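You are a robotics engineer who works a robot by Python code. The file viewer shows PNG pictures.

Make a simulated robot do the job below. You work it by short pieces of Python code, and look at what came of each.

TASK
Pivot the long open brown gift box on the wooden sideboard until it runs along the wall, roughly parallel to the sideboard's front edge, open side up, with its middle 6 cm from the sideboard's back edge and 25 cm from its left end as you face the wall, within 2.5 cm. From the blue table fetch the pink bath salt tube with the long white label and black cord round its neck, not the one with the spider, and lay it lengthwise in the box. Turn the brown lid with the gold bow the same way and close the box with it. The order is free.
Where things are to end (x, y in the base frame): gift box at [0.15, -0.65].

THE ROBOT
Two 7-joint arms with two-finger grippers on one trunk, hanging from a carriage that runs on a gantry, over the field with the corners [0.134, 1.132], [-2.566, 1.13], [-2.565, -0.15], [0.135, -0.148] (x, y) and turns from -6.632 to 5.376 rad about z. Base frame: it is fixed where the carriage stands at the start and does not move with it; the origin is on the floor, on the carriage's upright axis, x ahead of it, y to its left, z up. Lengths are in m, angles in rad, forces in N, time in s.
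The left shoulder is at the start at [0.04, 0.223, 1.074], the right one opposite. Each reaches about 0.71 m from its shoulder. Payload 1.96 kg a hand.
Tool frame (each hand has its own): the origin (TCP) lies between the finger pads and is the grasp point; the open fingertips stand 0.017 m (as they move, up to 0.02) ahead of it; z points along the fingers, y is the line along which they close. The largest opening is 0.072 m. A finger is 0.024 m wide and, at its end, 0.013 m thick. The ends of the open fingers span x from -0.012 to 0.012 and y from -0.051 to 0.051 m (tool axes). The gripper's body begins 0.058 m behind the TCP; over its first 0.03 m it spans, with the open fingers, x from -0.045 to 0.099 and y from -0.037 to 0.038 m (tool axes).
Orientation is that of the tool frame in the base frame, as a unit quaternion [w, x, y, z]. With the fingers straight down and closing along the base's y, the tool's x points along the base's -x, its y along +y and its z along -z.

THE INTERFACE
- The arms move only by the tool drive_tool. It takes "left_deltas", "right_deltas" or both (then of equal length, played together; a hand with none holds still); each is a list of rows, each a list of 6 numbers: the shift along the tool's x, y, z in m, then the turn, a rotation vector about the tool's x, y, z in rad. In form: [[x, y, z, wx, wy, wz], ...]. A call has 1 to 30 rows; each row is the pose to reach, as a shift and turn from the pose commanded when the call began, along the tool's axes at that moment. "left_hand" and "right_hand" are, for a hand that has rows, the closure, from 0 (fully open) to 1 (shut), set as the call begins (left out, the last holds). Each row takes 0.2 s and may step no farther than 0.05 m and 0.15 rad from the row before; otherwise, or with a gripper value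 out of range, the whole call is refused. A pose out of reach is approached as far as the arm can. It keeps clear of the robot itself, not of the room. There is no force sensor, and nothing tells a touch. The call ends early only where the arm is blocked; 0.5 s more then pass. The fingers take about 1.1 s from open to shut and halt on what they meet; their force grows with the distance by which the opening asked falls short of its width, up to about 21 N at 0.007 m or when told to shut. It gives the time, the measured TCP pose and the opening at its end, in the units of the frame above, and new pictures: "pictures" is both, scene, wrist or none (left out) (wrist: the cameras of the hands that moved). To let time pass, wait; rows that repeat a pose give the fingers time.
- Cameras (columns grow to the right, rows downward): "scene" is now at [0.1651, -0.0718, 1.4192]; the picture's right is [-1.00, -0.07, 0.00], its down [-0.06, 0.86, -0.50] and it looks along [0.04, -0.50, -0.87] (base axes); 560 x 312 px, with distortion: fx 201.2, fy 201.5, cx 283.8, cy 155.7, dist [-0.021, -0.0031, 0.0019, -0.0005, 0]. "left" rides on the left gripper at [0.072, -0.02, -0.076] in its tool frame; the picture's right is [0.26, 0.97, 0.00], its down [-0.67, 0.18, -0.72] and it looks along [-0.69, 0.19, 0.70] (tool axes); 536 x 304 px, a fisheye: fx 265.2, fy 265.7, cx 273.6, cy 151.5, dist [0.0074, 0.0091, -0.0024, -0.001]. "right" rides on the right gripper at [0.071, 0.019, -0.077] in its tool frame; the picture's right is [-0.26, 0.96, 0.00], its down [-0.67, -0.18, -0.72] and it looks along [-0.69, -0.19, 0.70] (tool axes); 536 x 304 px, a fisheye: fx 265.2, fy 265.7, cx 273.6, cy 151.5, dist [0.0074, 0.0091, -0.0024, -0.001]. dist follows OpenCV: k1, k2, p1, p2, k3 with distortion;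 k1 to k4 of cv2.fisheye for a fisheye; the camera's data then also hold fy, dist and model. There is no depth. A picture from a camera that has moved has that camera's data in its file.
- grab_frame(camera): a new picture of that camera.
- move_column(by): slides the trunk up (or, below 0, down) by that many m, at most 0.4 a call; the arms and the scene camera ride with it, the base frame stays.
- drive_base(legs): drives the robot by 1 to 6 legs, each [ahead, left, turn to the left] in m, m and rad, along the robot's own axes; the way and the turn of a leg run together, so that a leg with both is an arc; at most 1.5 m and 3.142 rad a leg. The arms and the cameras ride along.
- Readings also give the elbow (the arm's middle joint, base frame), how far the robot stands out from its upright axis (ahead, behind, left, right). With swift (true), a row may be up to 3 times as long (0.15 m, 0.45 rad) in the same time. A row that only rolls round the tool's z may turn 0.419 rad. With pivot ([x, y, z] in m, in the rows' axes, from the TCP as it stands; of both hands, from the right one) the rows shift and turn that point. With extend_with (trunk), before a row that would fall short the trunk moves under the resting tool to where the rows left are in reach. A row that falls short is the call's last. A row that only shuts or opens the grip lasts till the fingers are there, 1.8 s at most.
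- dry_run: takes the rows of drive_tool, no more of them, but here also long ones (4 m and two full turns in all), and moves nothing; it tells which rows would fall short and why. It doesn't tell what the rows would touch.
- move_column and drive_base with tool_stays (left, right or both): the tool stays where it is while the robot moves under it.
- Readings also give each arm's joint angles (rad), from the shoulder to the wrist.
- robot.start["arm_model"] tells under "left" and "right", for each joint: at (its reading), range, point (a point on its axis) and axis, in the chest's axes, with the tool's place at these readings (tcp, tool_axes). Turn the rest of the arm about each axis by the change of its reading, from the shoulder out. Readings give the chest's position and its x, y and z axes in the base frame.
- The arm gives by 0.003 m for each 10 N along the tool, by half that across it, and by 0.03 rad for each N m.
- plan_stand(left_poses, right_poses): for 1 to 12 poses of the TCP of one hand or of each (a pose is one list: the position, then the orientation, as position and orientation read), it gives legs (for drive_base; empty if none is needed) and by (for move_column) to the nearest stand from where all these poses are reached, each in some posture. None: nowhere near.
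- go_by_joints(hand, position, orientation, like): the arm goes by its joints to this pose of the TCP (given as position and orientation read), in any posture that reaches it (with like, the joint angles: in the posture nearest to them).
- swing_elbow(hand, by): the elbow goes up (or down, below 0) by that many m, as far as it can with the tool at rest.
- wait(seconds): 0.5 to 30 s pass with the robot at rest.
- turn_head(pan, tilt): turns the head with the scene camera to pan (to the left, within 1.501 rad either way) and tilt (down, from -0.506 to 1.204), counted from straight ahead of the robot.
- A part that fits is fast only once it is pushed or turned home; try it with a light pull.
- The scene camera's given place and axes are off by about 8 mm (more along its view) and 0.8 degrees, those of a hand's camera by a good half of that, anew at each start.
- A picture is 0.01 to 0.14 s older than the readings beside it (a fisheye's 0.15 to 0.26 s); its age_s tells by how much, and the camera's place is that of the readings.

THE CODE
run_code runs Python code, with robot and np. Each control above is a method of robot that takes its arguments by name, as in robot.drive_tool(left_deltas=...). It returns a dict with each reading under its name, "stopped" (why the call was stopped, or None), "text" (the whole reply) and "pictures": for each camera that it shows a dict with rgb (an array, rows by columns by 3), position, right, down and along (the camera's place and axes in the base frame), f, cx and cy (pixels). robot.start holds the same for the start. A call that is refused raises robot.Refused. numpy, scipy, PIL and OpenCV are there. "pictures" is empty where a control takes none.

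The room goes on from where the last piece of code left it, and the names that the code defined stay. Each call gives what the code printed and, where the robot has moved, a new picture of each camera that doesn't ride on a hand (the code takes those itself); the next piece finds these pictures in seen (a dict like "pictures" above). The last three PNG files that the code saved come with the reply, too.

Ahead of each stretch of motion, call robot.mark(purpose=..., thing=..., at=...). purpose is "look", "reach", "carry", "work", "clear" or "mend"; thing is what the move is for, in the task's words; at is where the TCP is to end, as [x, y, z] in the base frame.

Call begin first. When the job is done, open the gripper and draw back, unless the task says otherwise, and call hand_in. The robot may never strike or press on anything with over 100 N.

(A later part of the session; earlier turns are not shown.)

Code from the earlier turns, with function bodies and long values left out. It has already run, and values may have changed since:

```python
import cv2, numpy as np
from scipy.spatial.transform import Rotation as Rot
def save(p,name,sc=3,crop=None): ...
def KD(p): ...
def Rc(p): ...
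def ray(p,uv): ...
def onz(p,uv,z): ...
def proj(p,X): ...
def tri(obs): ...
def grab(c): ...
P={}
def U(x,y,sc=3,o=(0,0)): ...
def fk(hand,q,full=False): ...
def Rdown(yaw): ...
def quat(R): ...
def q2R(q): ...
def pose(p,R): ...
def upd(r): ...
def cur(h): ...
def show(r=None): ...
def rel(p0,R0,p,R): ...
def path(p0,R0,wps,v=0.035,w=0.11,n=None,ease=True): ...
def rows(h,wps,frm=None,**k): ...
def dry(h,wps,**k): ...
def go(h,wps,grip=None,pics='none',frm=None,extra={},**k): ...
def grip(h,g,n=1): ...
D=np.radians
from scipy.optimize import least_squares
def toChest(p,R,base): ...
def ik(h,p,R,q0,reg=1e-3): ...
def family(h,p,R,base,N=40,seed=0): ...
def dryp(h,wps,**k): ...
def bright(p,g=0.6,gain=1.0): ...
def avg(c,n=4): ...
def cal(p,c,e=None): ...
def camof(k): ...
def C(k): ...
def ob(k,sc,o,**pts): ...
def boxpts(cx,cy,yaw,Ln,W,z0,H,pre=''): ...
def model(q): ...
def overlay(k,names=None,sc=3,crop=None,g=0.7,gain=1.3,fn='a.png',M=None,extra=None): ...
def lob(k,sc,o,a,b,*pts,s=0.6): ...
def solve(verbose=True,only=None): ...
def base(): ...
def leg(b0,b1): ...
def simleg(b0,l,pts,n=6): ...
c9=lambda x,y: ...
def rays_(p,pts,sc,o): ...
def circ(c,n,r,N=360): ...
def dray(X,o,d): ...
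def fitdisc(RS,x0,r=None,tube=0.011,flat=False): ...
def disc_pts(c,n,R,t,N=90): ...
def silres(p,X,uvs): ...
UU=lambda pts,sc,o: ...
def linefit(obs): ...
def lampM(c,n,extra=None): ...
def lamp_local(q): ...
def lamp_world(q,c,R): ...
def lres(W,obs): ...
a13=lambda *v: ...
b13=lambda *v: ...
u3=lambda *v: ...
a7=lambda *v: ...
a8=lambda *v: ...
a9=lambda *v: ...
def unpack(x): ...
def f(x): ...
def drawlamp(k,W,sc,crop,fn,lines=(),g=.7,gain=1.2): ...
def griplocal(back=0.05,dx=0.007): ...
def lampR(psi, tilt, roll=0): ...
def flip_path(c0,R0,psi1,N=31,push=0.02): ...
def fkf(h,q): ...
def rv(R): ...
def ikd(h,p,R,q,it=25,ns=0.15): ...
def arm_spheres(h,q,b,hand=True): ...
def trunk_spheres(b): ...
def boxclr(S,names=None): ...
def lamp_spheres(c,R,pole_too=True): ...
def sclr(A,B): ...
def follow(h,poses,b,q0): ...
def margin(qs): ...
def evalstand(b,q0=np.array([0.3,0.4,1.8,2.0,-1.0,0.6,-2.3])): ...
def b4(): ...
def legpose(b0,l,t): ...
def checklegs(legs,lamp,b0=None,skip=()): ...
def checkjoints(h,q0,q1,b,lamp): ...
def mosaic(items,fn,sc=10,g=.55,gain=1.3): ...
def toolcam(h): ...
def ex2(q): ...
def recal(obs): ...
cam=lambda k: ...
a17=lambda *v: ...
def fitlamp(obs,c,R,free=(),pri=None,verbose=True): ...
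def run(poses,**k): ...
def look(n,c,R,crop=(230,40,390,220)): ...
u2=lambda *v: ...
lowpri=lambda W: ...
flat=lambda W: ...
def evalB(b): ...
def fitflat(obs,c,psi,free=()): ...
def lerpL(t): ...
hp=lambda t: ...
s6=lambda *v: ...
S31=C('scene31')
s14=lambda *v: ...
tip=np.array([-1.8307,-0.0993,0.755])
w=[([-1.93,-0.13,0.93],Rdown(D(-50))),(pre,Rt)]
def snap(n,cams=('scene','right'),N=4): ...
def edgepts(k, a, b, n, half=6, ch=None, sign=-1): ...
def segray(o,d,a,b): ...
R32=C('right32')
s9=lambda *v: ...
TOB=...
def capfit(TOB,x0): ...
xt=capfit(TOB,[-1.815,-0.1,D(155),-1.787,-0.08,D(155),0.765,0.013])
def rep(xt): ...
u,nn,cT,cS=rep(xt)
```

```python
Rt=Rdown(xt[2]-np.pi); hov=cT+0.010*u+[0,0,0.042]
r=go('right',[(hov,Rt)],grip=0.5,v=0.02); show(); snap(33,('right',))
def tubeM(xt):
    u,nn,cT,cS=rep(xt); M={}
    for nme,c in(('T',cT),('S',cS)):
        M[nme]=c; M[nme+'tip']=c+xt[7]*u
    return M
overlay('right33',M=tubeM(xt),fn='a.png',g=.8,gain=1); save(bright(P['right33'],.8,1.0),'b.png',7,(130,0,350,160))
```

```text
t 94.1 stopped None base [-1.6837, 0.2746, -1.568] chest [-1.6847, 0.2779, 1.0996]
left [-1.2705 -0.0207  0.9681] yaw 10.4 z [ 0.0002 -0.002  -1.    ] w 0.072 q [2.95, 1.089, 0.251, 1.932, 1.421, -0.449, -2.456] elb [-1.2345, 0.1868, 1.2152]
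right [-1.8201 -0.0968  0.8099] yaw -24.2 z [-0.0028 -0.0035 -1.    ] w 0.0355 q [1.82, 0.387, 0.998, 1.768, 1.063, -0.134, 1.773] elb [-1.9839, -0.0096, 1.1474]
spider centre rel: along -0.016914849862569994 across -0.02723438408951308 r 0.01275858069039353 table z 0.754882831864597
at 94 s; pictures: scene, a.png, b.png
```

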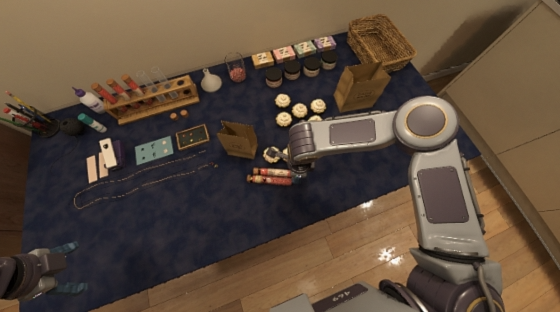

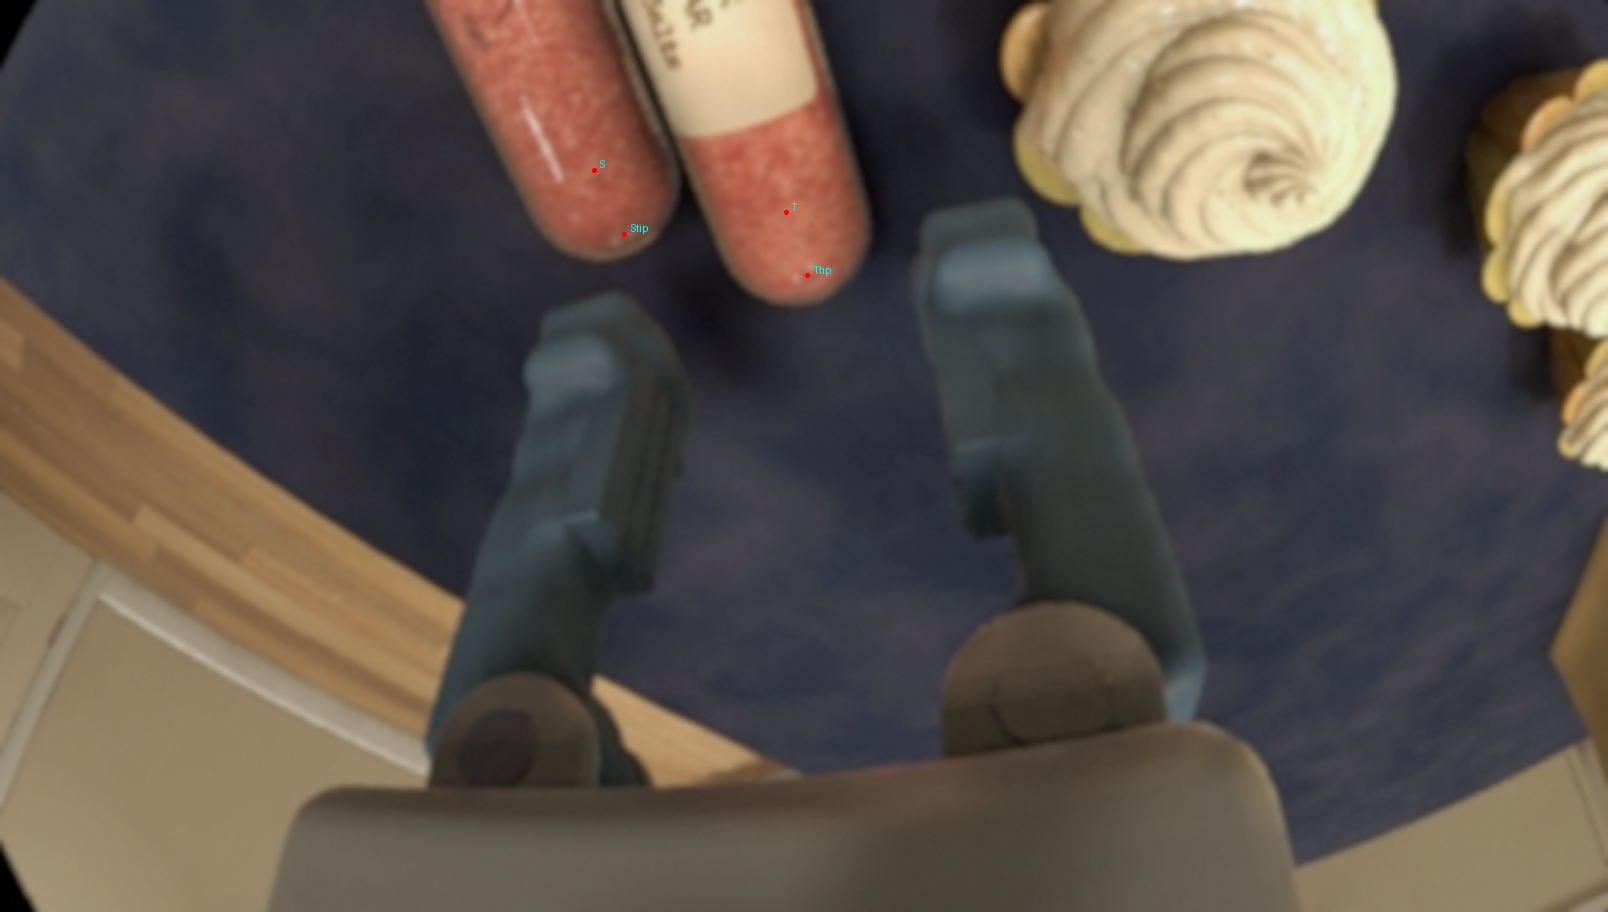

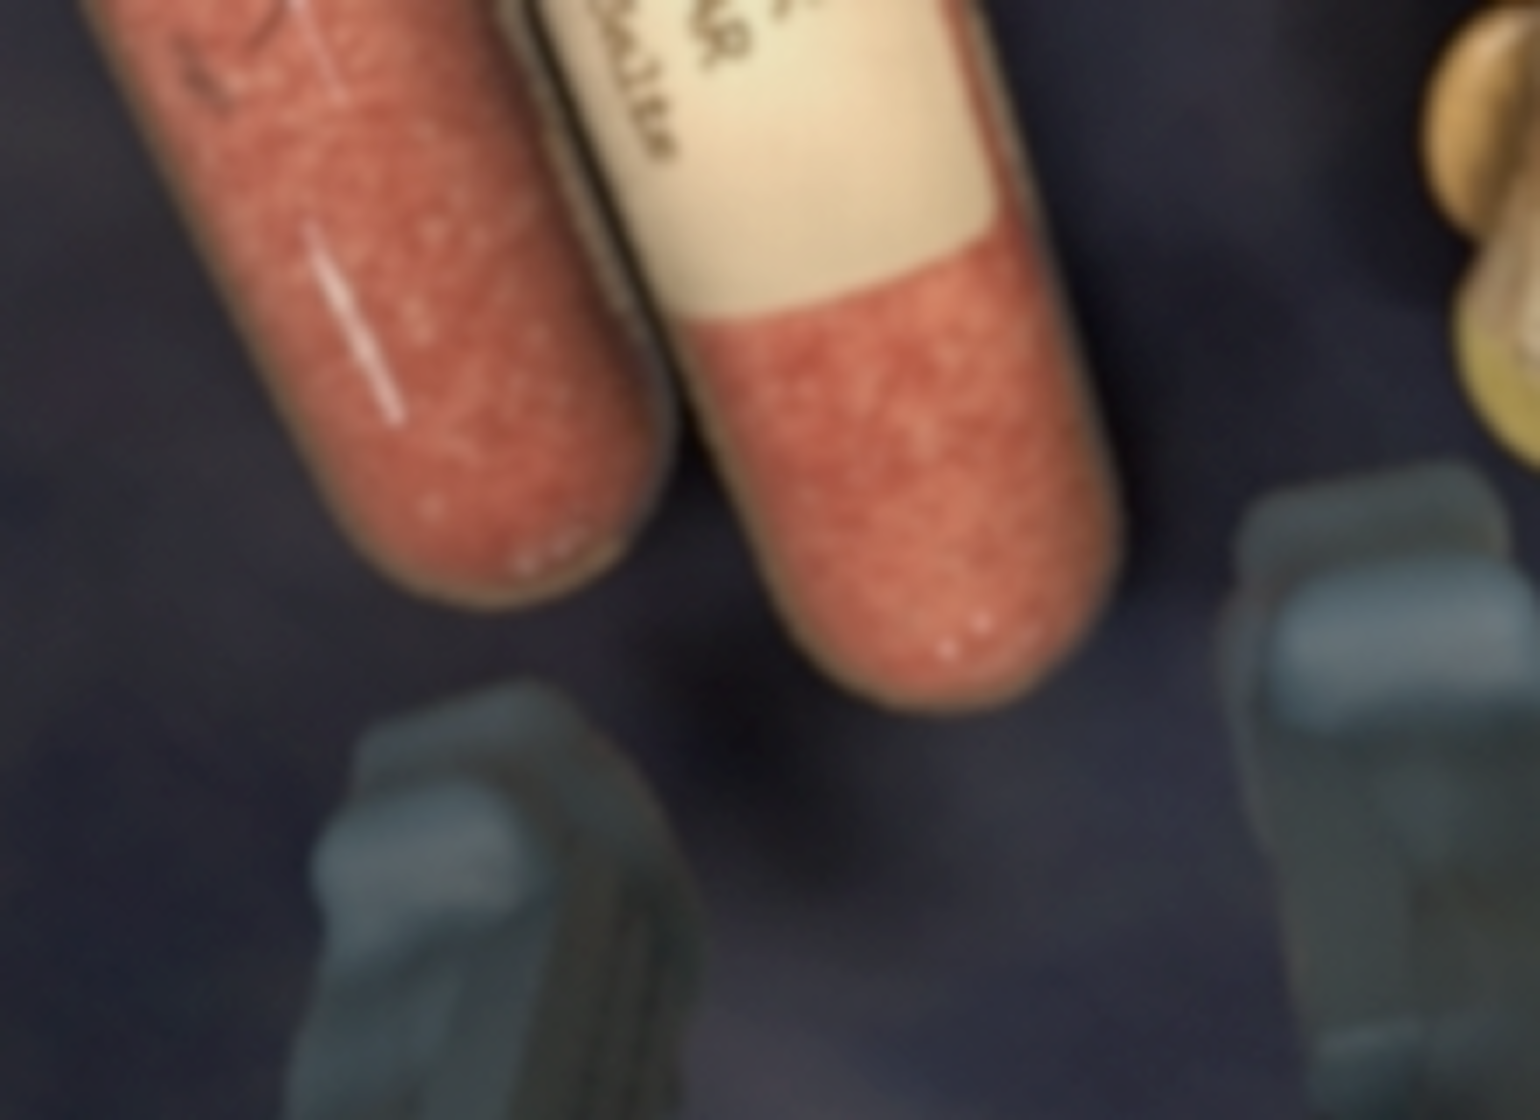

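```python
R33=C('right33'); s7=lambda *v:UU(v,7,(130,0))
TOB['T'].append((R33,s7((555,20),(660,290),(740,505),(800,635),(870,695),(950,715),(1060,668),(1127,530),(1090,360),(1035,190),(975,10)),.0002))
TOB['S'].append((R33,s7((85,10),(200,245),(310,470),(390,580),(490,610),(610,568),(676,430),(640,290),(565,130),(515,10)),.0002))
xt=capfit(TOB,xt); print(xt,np.degrees(xt[[2,5]])); u,nn,cT,cS=rep(xt)
p0,R0=cur('right'); print('T in tool',R0.T@(cT-p0),'S',R0.T@(cS-p0))
for a,b_ in(((937,120),(1001,58)),((965,205),(1035,185))):
    X,e=tri([(R32,U(*a)),(R33,U(*b_))]); print((X-cT)@u,(X-cT)@nn,X[2],e)
X,e=tri([(R32,U(1108,192)),(R33,U(1280,175))]); print('cake top',(X-cT)@u,(X-cT)@nn,X[2],e)
for z in(0.785,0.795):
    X=onz(R33,u3((1001,58),(1014,140),(1040,195),(1085,235),(1130,255)),z); print(z,'cake along',((X-cT)@u).round(3),'across',((X-cT)@nn).round(3))
```

```text
rms 2.530550444116085 [0.0004 0.0003 0.0052 0.0003 0.0004 0.0048 0.0008 0.0001]
[-1.8157 -0.0997  2.7238 -1.7887 -0.0817  2.7234  0.7681  0.0126] [156.0617 156.0412]
spider centre rel: along -0.017358308721253258 across -0.027377865795451154 r 0.012570789647701119 table z 0.7555512862446786
T in tool [0.0053 0.0007 0.0418] S [ 0.0225 -0.0268  0.0416]
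-0.022421575213027324 0.03659243607499799 0.769792630350523 [np.float64(2.511669338337411), np.float64(3.583695692271184)]
-0.007673623761276154 0.03718313279326854 0.7826122373481292 [np.float64(2.645254200098677), np.float64(3.8289255441233347)]
cake top -0.020830306186373156 0.05951138928501758 0.8126670209548732 [np.float64(4.12958066440906), np.float64(6.524587671173891)]
0.785 cake along [-0.026 -0.014 -0.005  0.003  0.007] across [0.035 0.035 0.038 0.043 0.05 ]
0.795 cake along [-0.03  -0.019 -0.011 -0.004  0.001] across [0.034 0.034 0.036 0.041 0.047]
at 94 s; pictures: none, as the robot has not moved
```

```python
def handcam(h,p,R,k=None):
    c=C(h+'T'); q=dict(c)
    if k is not None: q['rgb']=P[k]['rgb']
    q['position']=p+R@c['position']; q['right'],q['down'],q['along']=(R@Rc(c)).T; return q
for k in('right32','right33'):
    hc=handcam('right',*P[k]['tcp']); print(k,hc['position']-C(k)['position'],np.degrees(rv(Rc(C(k)).T@Rc(hc))))
H33=handcam('right',*P['right33']['tcp'],'right33')
p32,Q32=P['right32']['tcp']; p33,Q33=P['right33']['tcp']
print('commanded delta',hov-p32,'read delta',p33-p32)
pts32={k:TOB[k][0][1] for k in'TS'}; pts33={k:TOB[k][2][1] for k in'TS'}; ptsS={k:TOB[k][1][1] for k in'TS'}
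def f(x):
    H32=handcam('right',p32+x[8:11],Rot.from_rotvec(x[11:14]).as_matrix()@Q32); Sx=dict(S31); Sx['position']=S31['position']+x[14:17]; r=[]
    for i,k in enumerate('TS'):
        c=np.r_[x[3*i:3*i+2],x[6]]; uu=np.array([np.cos(x[3*i+2]),np.sin(x[3*i+2]),0])
        for p,uv,sg in((H32,pts32[k],.0002),(H33,pts33[k],.00015),(Sx,ptsS[k],.001)): r+=[(segray(p['position'],d,c,c-0.13*uu)-x[7])/sg for d in ray(p,uv)]
    return np.r_[r,x[8:11]/0.001,x[11:14]/0.003,x[14:17]/0.004]
s=least_squares(f,np.r_[xt,np.zeros(9)],x_scale=0.01); print('rms',np.sqrt((s.fun**2).mean()),s.x[8:],np.sqrt(np.diag(np.linalg.inv(s.jac.T@s.jac)))[:8]); xt=s.x[:8]; print(xt,np.degrees(xt[[2,5]]))
u,nn,cT,cS=rep(xt); print('T in tool',Q33.T@(cT-p33),'S',Q33.T@(cS-p33))
```

```text
right32 [-0.0025  0.0003  0.0004] [-0.0232 -0.0086 -0.0419]
right33 [ 0.0005 -0.0003 -0.001 ] [-0.0824  0.1792 -0.0356]
commanded delta [-0.0222  0.0187 -0.0451] read delta [-0.0204  0.018  -0.0448]
rms 1.3008834742318722 [ 0.0001 -0.0006 -0.0005  0.0012  0.0004 -0.0015 -0.001   0.0013 -0.0033] [0.0007 0.0006 0.0025 0.0003 0.0009 0.0031 0.0016 0.0002]
[-1.8169 -0.0991  2.7165 -1.7894 -0.0808  2.7154  0.7645  0.0128] [155.6452 155.5803]
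spider centre rel: along -0.017507050738378674 across -0.028019592763326266 r 0.012834734397781608 table z 0.7517063697679448
T in tool [0.0039 0.0005 0.0454] S [ 0.0215 -0.0274  0.0452]
at 94 s; pictures: none, as the robot has not moved
```

```python
def rowsT(pts,h='right',**k):
    r=upd(robot.drive_tool(**{h+'_deltas':[[float(a) for a in (list(p)+[0,0,0])[:6]] for p in pts]},**k))
    if r['stopped'] or 'short' in r['text']: print(r['text'])
    return r
rowsT([(-0.004,0.0005,0.008),(-0.0048,0.0005,0.02),(-0.0048,0.0005,0.031),(-0.0048,0.0005,0.0372)]); show(); snap(34,('right',))
p34,Q34=cur('right'); print('moved',Q33.T@(p34-p33))
def tooloverlay(k,M,fn='a.png',h='right',**kw):
    P[h+'TT']=dict(P[h+'T']); P[h+'TT']['rgb']=P[k]['rgb']; overlay(h+'TT',M=M,fn=fn,**kw)
dl=np.array([-0.0048,0.0005,0.0372])
tooloverlay('right34',{'T':Q33.T@(cT-p33)-dl,'S':Q33.T@(cS-p33)-dl,'tcp':np.zeros(3)},g=.8,gain=1.1)
```

```text
t 95.3 stopped None base [-1.6837, 0.2747, -1.568] chest [-1.6855, 0.2788, 1.1001]
left [-1.2716 -0.0214  0.9669] yaw 10.4 z [ 0.0002 -0.002  -1.    ] w 0.072 q [2.948, 1.091, 0.25, 1.934, 1.419, -0.447, -2.454] elb [-1.2322, 0.1926, 1.2178]
right [-1.8256 -0.0942  0.7804] yaw -24.2 z [ 0.0004  0.002  -1.    ] w 0.0355 q [1.749, 0.38, 0.958, 1.728, 1.007, -0.082, 1.745] elb [-1.9831, -0.0128, 1.1242]
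moved [-0.006  -0.0002  0.0295]
at 95 s; pictures: scene, a.png
```

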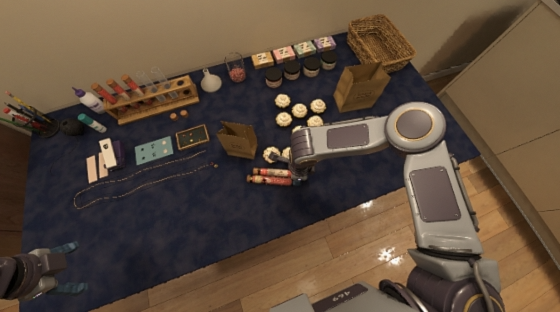

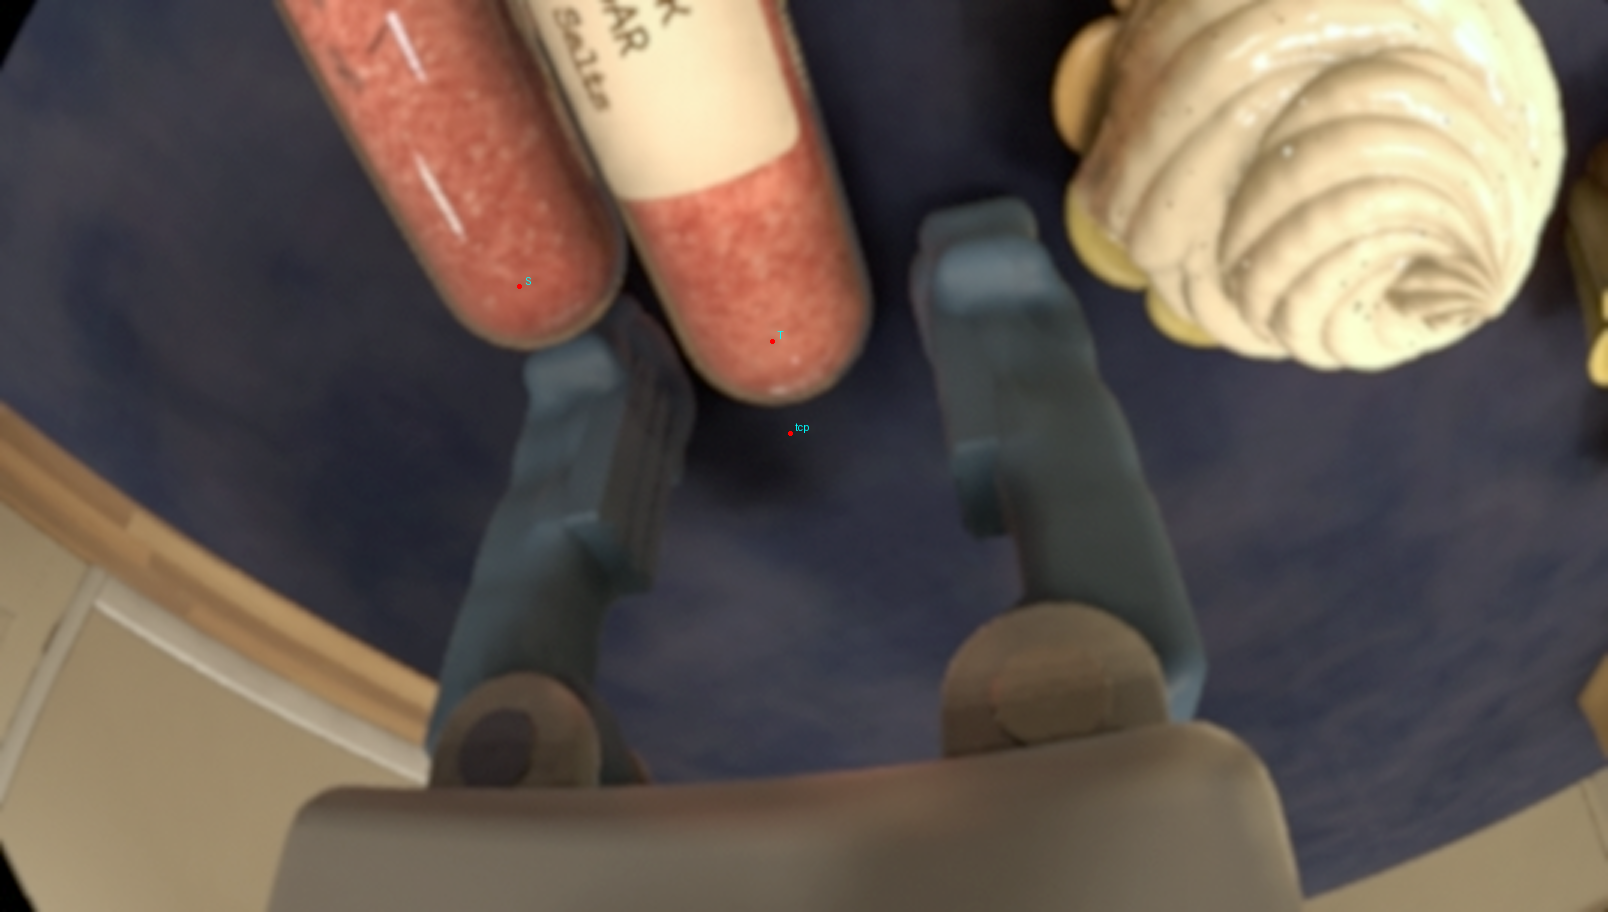

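```python
save(bright(P['right34'],.7,1.1),'b.png',6,(85,0,405,180))
Ht=C('rightT'); p34T=u3((505,10),(625,215),(670,325),(715,388),(770,405),(835,385),(873,305),(850,190),(790,10)); p34S=u3((275,10),(350,155),(425,295),(470,338),(525,351),(585,328),(627,255),(600,170))
def fittool(pts,r,x0):
    def f(x):
        c=x[:3]; uu=np.array([np.cos(x[3]),np.sin(x[3]),0]); return [(segray(Ht['position'],d,c,c+0.13*uu)-r)/.00015 for d in ray(Ht,pts)]
    s=least_squares(f,x0,x_scale=0.01); return s.x,np.sqrt((s.fun**2).mean())
for r_ in(0.0115,0.012,0.0125,0.013):
    print(r_,'34',fittool(p34T,r_,[0.009,0,0.01,0]),fittool(p34S,r_,[0.026,-0.027,0.01,0])[0],'33',fittool(pts33['T'],r_,[0.004,0,0.04,0])[0],'32',fittool(pts32['T'],r_,[-0.02,0,0.09,0])[0])
print(p32,p33,p34,Q33.T@(p33-p32),Q33.T@(p34-p33))
```

```text
0.0115 34 (array([ 0.0191,  0.004 ,  0.0009, -0.0238]), np.float64(2.9110905912107685)) [ 0.0347 -0.0203  0.0002  0.0441] 33 [0.0098 0.0027 0.0339 0.0047] 32 [-0.0111 -0.0041  0.0698 -0.0089]
0.012 34 (array([ 0.017 ,  0.0032,  0.0041, -0.0238]), np.float64(3.0376597473475706)) [ 0.0333 -0.0222  0.0034  0.0441] 33 [0.0073 0.0018 0.0385 0.0047] 32 [-0.0145 -0.0052  0.0759 -0.0089]
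0.0125 34 (array([ 0.015 ,  0.0024,  0.0073, -0.0238]), np.float64(3.164228903486644)) [ 0.032  -0.024   0.0066  0.0441] 33 [0.0049 0.001  0.0432 0.0047] 32 [-0.0178 -0.0064  0.0821 -0.0089]
0.013 34 (array([ 0.0129,  0.0016,  0.0105, -0.0238]), np.float64(3.290798059625972)) [ 0.0306 -0.0259  0.0097  0.0441] 33 [0.0024 0.0001 0.0478 0.0047] 32 [-0.0212 -0.0076  0.0883 -0.0089]
[-1.7997 -0.1148  0.8547] [-1.8201 -0.0968  0.8099] [-1.8256 -0.0942  0.7804] [-0.0259 -0.0082  0.0448] [-0.006  -0.0002  0.0295]
at 95 s; pictures: b.png
```

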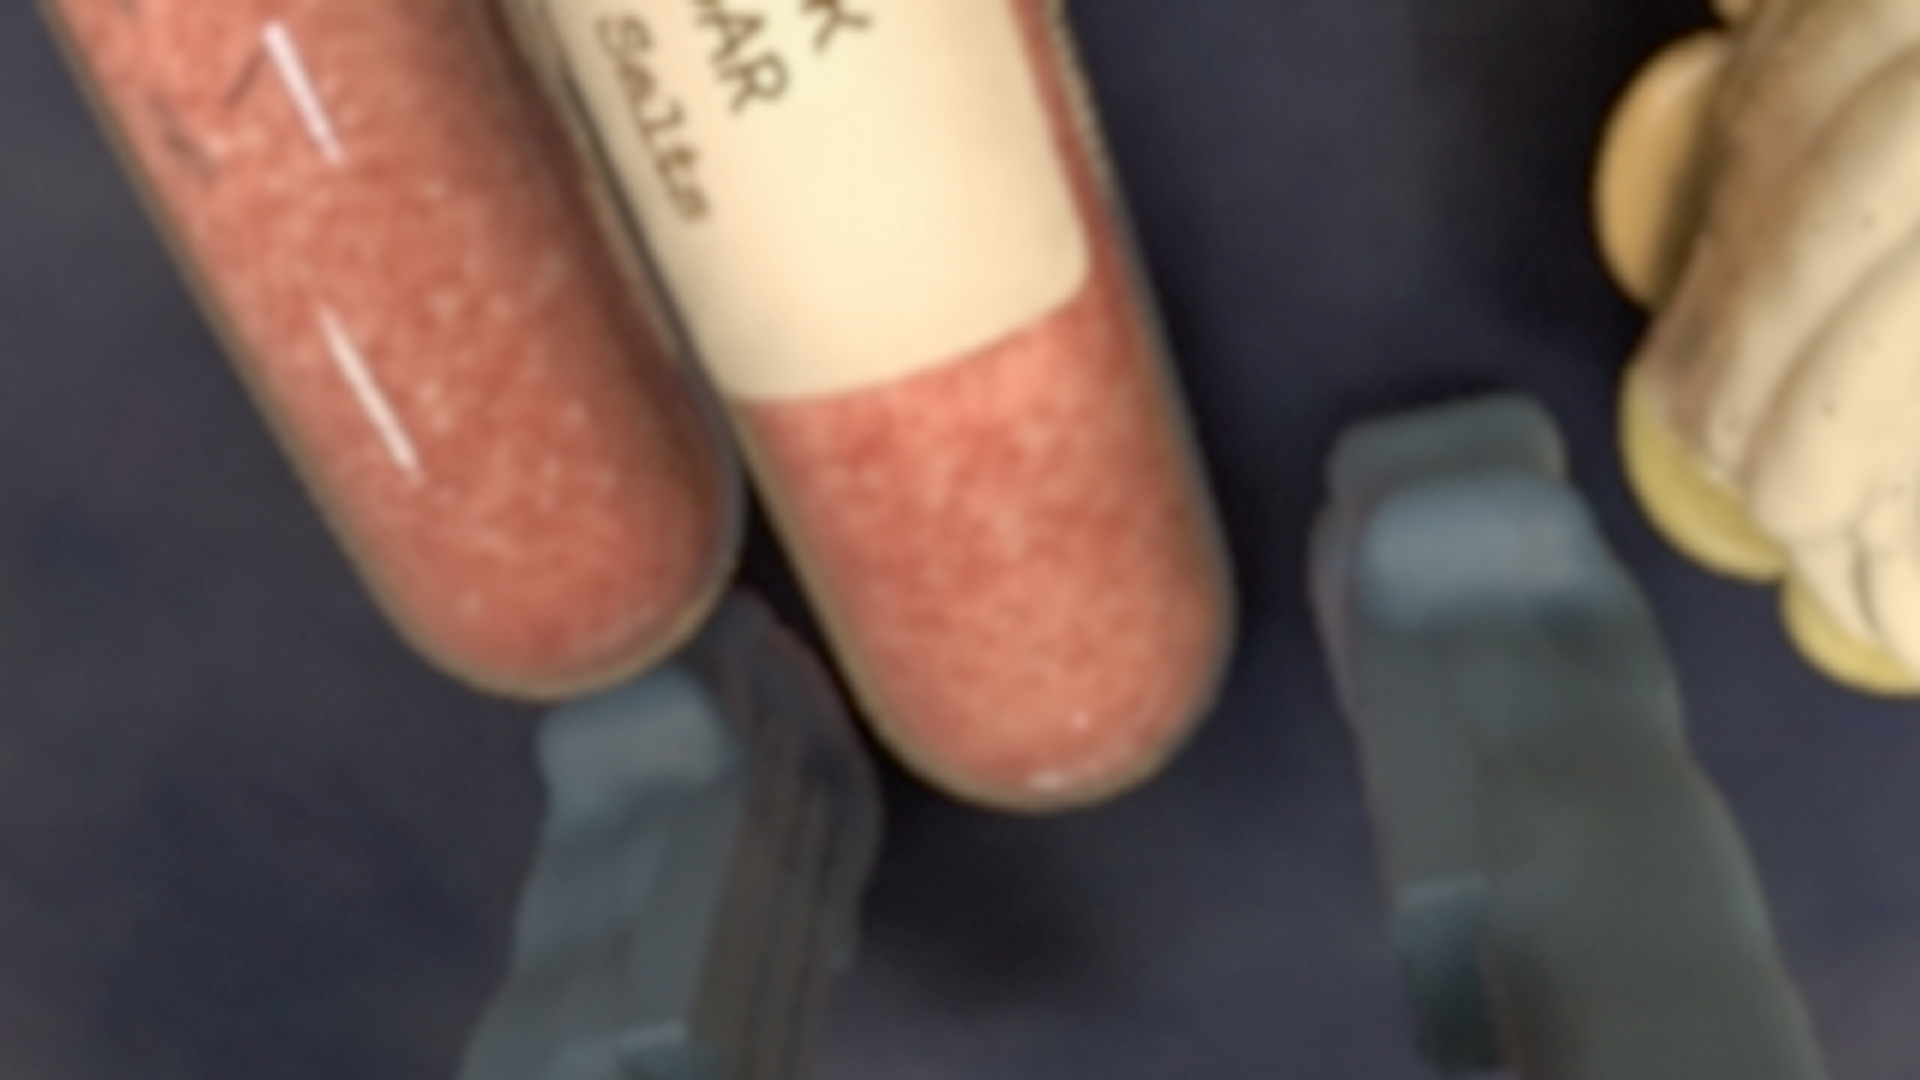

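```python
rowsT([(0.0005,0,-0.0078),(0.0052,0.0015,-0.0086)]); show(); snap(35,('right',))
save(bright(P['right35'],.7,1.1),'b.png',6,(85,0,405,180)); print(Q34.T@(cur('right')[0]-p34))
```

```text
t 96.1 stopped None base [-1.6836, 0.2746, -1.568] chest [-1.6836, 0.2794, 1.0984]
left [-1.2719 -0.0208  0.9673] yaw 10.4 z [ 0.0022 -0.0018 -1.    ] w 0.072 q [2.95, 1.089, 0.251, 1.932, 1.422, -0.449, -2.456] elb [-1.2358, 0.1895, 1.2194]
right [-1.8211 -0.0975  0.7801] yaw -24.2 z [ 0.0004  0.002  -1.    ] w 0.0355 q [1.751, 0.363, 0.962, 1.707, 1.011, -0.098, 1.745] elb [-1.9773, -0.0107, 1.1291]
[0.0055 0.0012 0.0003]
at 96 s; pictures: scene, b.png
```

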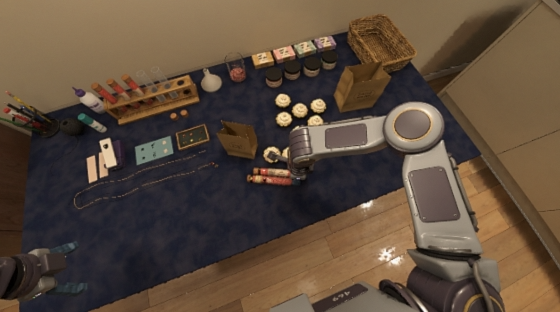

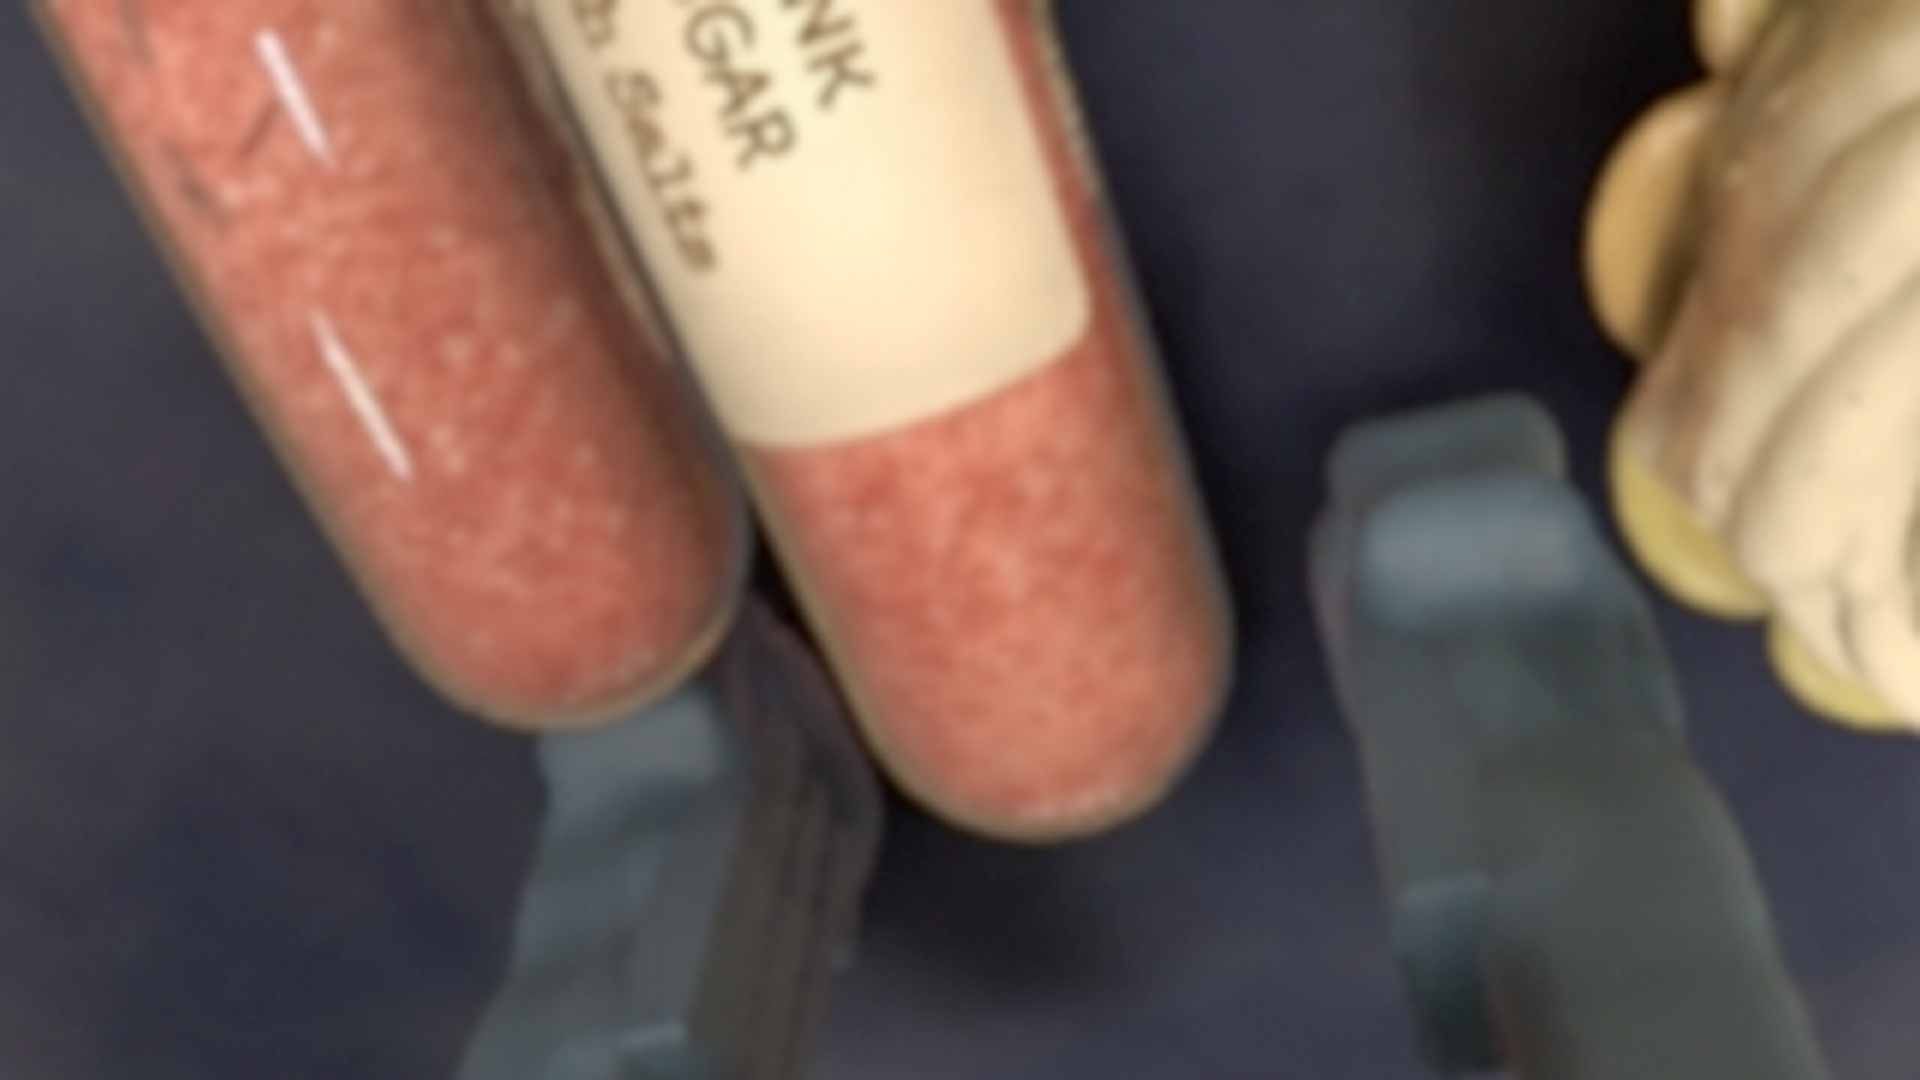

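```python
s6=lambda *v:UU(v,6,(85,0))
T35=s6((510,20),(625,235),(748,485),(860,735),(935,815),(1040,843),(1160,800),(1236,650),(1200,440),(1120,205),(1052,10))
S35=s6((35,10),(185,280),(345,585),(430,685),(560,731),(680,690),(750,545))
T34=s6((520,10),(620,220),(740,450),(860,700),(935,782),(1035,812),(1160,768),(1240,610),(1195,410),(1120,190),(1058,10))
S34=s6((45,10),(190,290),(345,570),(425,660),(545,703),(670,665),(745,520))
def fit2(T,S_,r):
    def f(x):
        uu=np.array([np.cos(x[3]),np.sin(x[3]),0]); c=x[:3]; c2=np.r_[x[4:6],x[2]]
        return [(segray(Ht['position'],d,c,c+0.13*uu)-r)/.00015 for d in ray(Ht,T)]+[(segray(Ht['position'],d,c2,c2+0.13*uu)-r)/.00015 for d in ray(Ht,S_)]
    s=least_squares(f,[0.01,0,0.008,0,0.028,-0.026],x_scale=0.01); return s.x,round(np.sqrt((s.fun**2).mean()),2)
for r_ in(0.012,0.0125): print(r_,fit2(T34,S34,r_),fit2(T35,S35,r_))
```

```text
0.012 (array([ 0.0154,  0.0024,  0.006 , -0.0047,  0.0315, -0.0227]), np.float64(1.97)) (array([ 0.0137,  0.0019,  0.0052,  0.0057,  0.03  , -0.0227]), np.float64(2.36))
0.0125 (array([ 0.0133,  0.0016,  0.0092, -0.0047,  0.0301, -0.0246]), np.float64(2.05)) (array([ 0.0115,  0.0011,  0.0084,  0.0057,  0.0285, -0.0246]), np.float64(2.46))
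at 96 s; pictures: none, as the robot has not moved
```

```python
rowsT([(0.004,0.001,-0.0006)]); show(); snap(36,('right',))
save(bright(P['right36'],.7,1.1),'b.png',6,(85,0,405,180))
```

```text
t 96.8 stopped None base [-1.6837, 0.2746, -1.568] chest [-1.6838, 0.2795, 1.0986]
left [-1.2721 -0.0207  0.9671] yaw 10.4 z [ 0.0022 -0.0018 -1.    ] w 0.072 q [2.95, 1.089, 0.251, 1.932, 1.421, -0.449, -2.456] elb [-1.2358, 0.1895, 1.2194]
right [-1.8185 -0.1005  0.7818] yaw -24.2 z [ 0.0004  0.002  -1.    ] w 0.0355 q [1.751, 0.349, 0.965, 1.693, 1.012, -0.105, 1.747] elb [-1.9752, -0.0128, 1.1266]
at 97 s; pictures: scene, b.png
```

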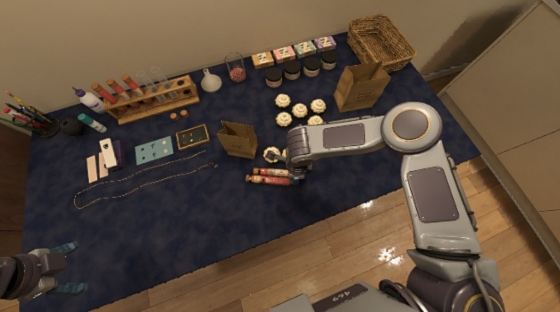

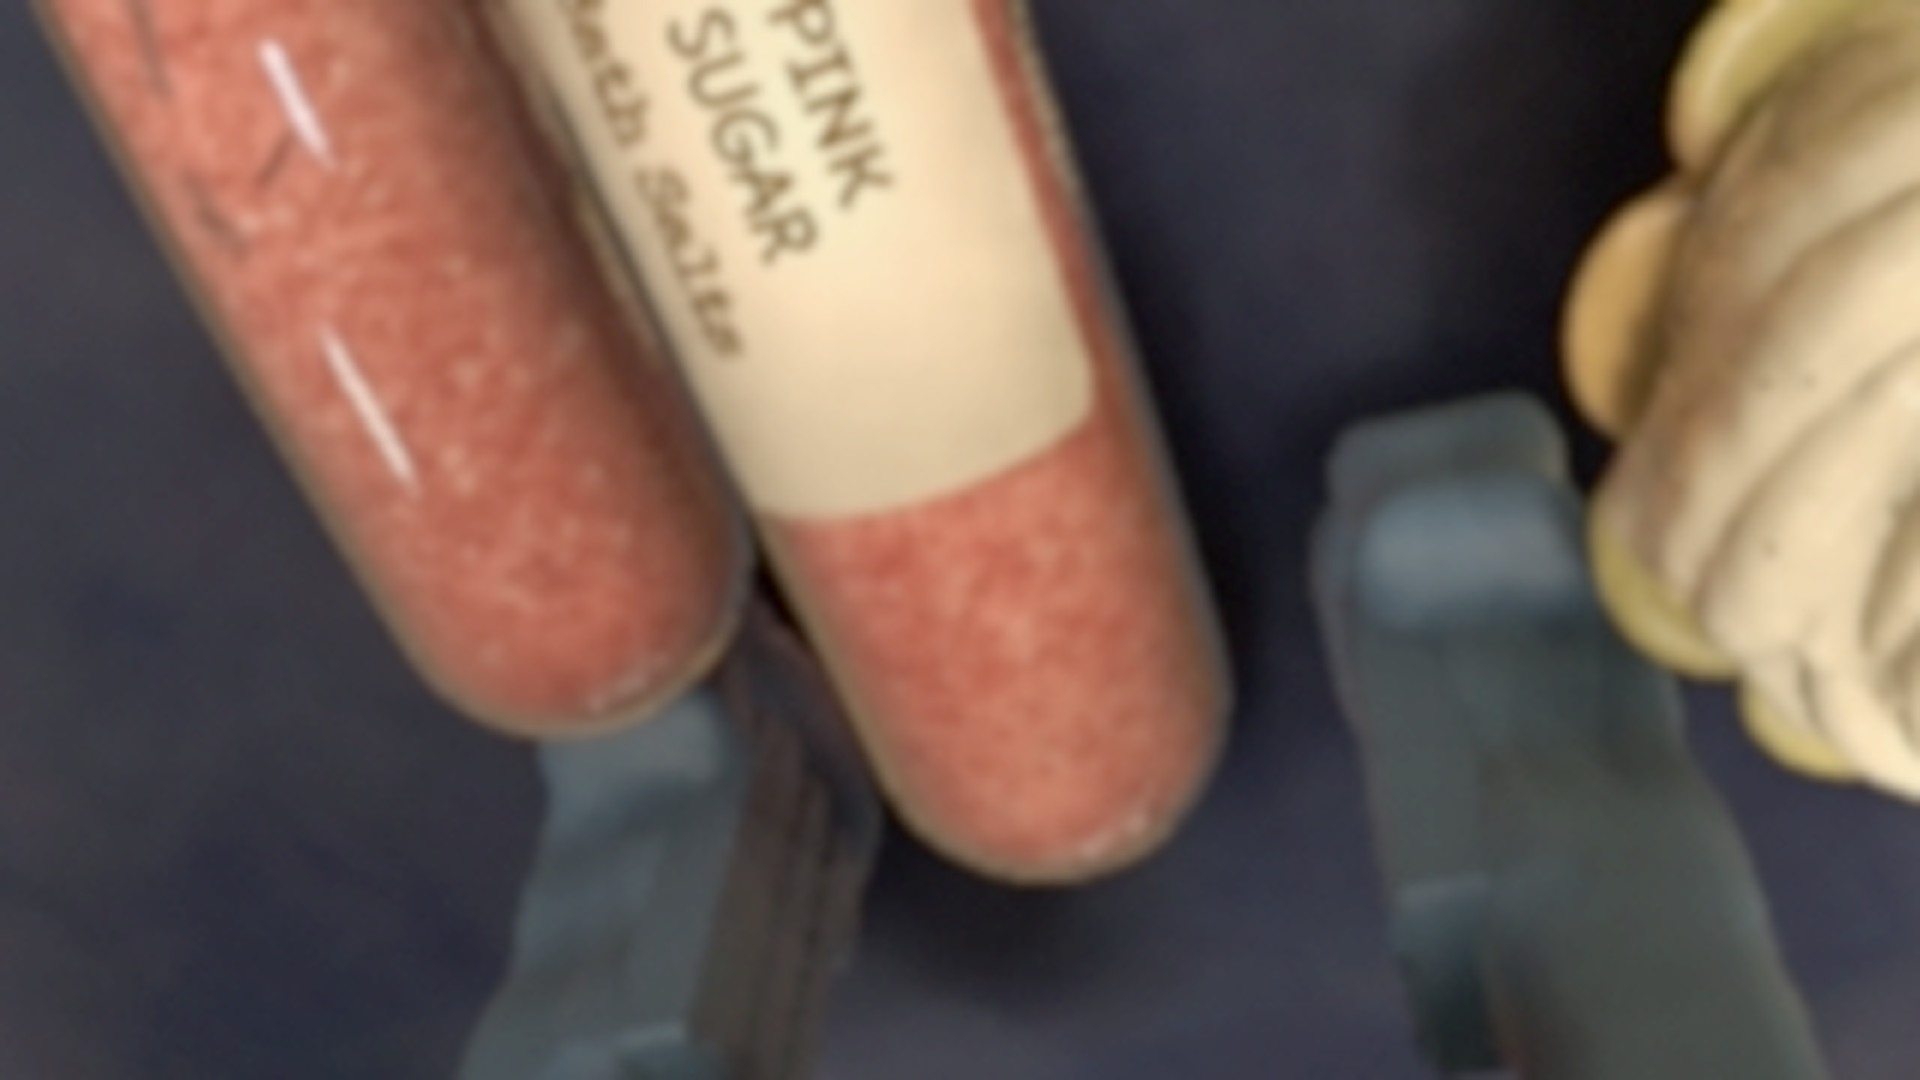

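```python
r=grip('right',0.74); show(); snap(37,('right',))
save(bright(P['right37'],.7,1.1),'b.png',6,(85,0,405,180))
```

```text
t 97.6 stopped None base [-1.6837, 0.2746, -1.568] chest [-1.6837, 0.2795, 1.0986]
left [-1.2721 -0.0206  0.9671] yaw 10.4 z [ 0.0022 -0.0018 -1.    ] w 0.072 q [2.95, 1.089, 0.251, 1.932, 1.421, -0.449, -2.456] elb [-1.2358, 0.1895, 1.2194]
right [-1.8184 -0.1005  0.7817] yaw -24.2 z [ 0.0004  0.002  -1.    ] w 0.0248 q [1.751, 0.349, 0.965, 1.693, 1.012, -0.105, 1.747] elb [-1.9752, -0.0128, 1.1266]
at 98 s; pictures: scene, b.png
```

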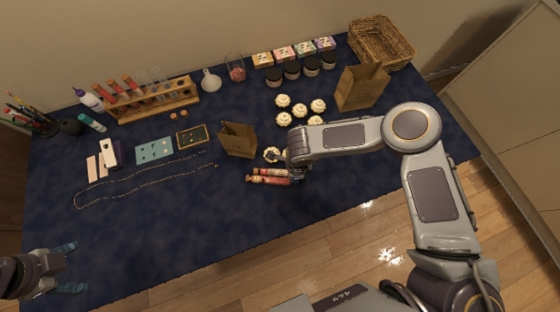

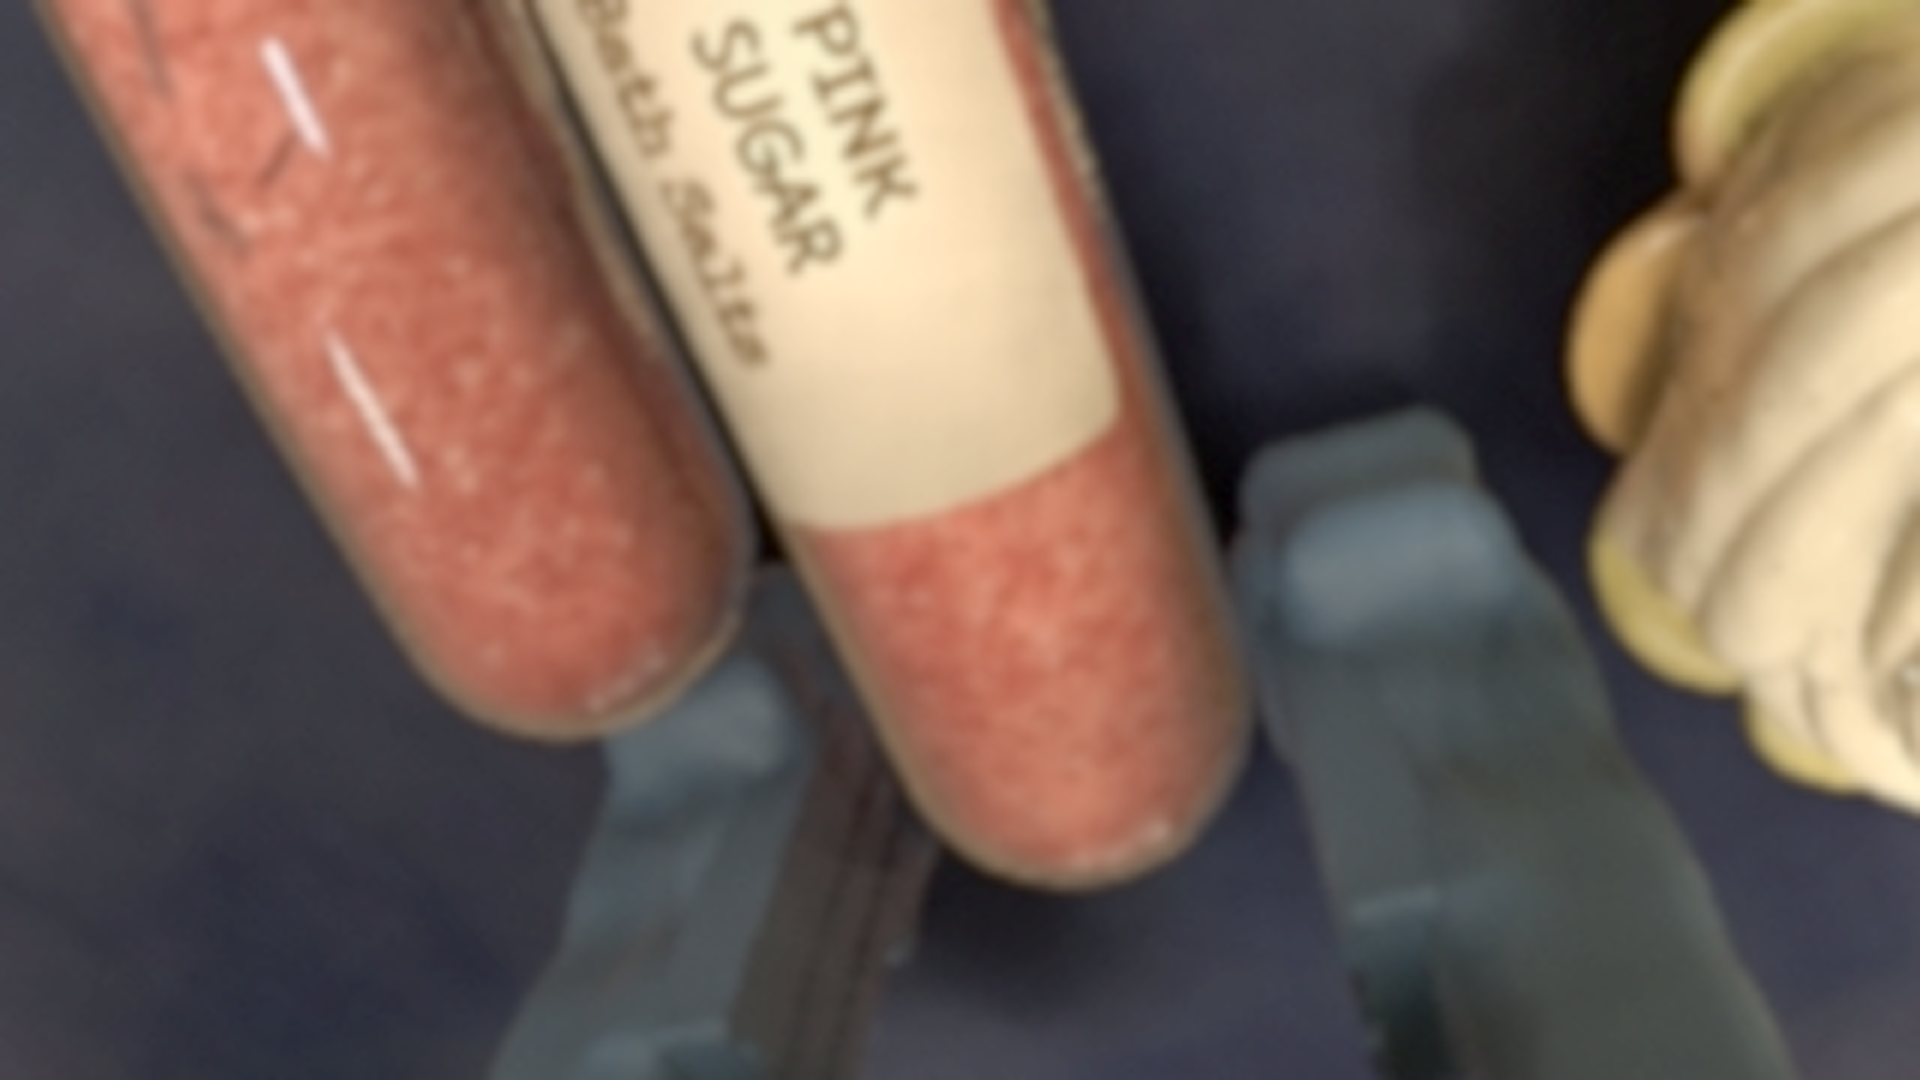

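```python
show()
snap(38,['right','scene'])
save(P['right38']['rgb'],'r38.png',2)
```

```text
t 97.6 stopped None base [-1.6837, 0.2746, -1.568] chest [-1.6837, 0.2795, 1.0986]
left [-1.2721 -0.0206  0.9671] yaw 10.4 z [ 0.0022 -0.0018 -1.    ] w 0.072 q [2.95, 1.089, 0.251, 1.932, 1.421, -0.449, -2.456] elb [-1.2358, 0.1895, 1.2194]
right [-1.8184 -0.1005  0.7817] yaw -24.2 z [ 0.0004  0.002  -1.    ] w 0.0248 q [1.751, 0.349, 0.965, 1.693, 1.012, -0.105, 1.747] elb [-1.9752, -0.0128, 1.1266]
at 98 s; pictures: r38.png
```

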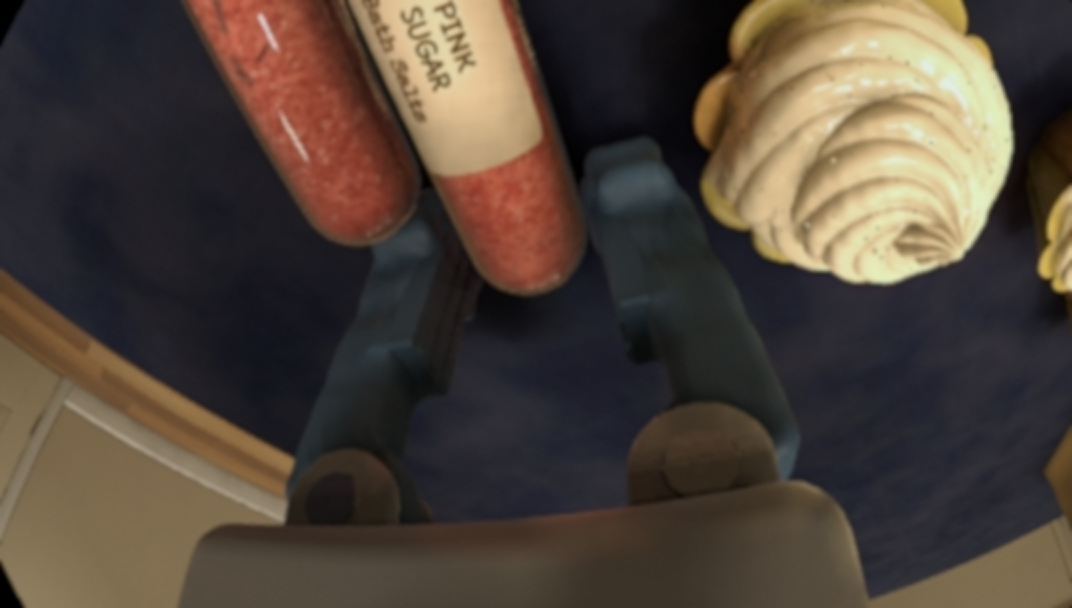

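```python
save(P['scene38']['rgb'],'s38.png',2)
print(P['scene38']['rgb'].shape)
c=C('scene38')
print(proj(c,np.array([-1.8184,-0.1005,0.77])))
u,v=proj(c,np.array([-1.8184,-0.1005,0.77])).ravel()
save(P['scene38']['rgb'],'s38c.png',8,(int(u-70),int(v-45),int(u+70),int(v+45)))
```

```text
(312, 560, 3)
[[294.8438 173.0994]]
at 98 s; pictures: s38.png, s38c.png
```

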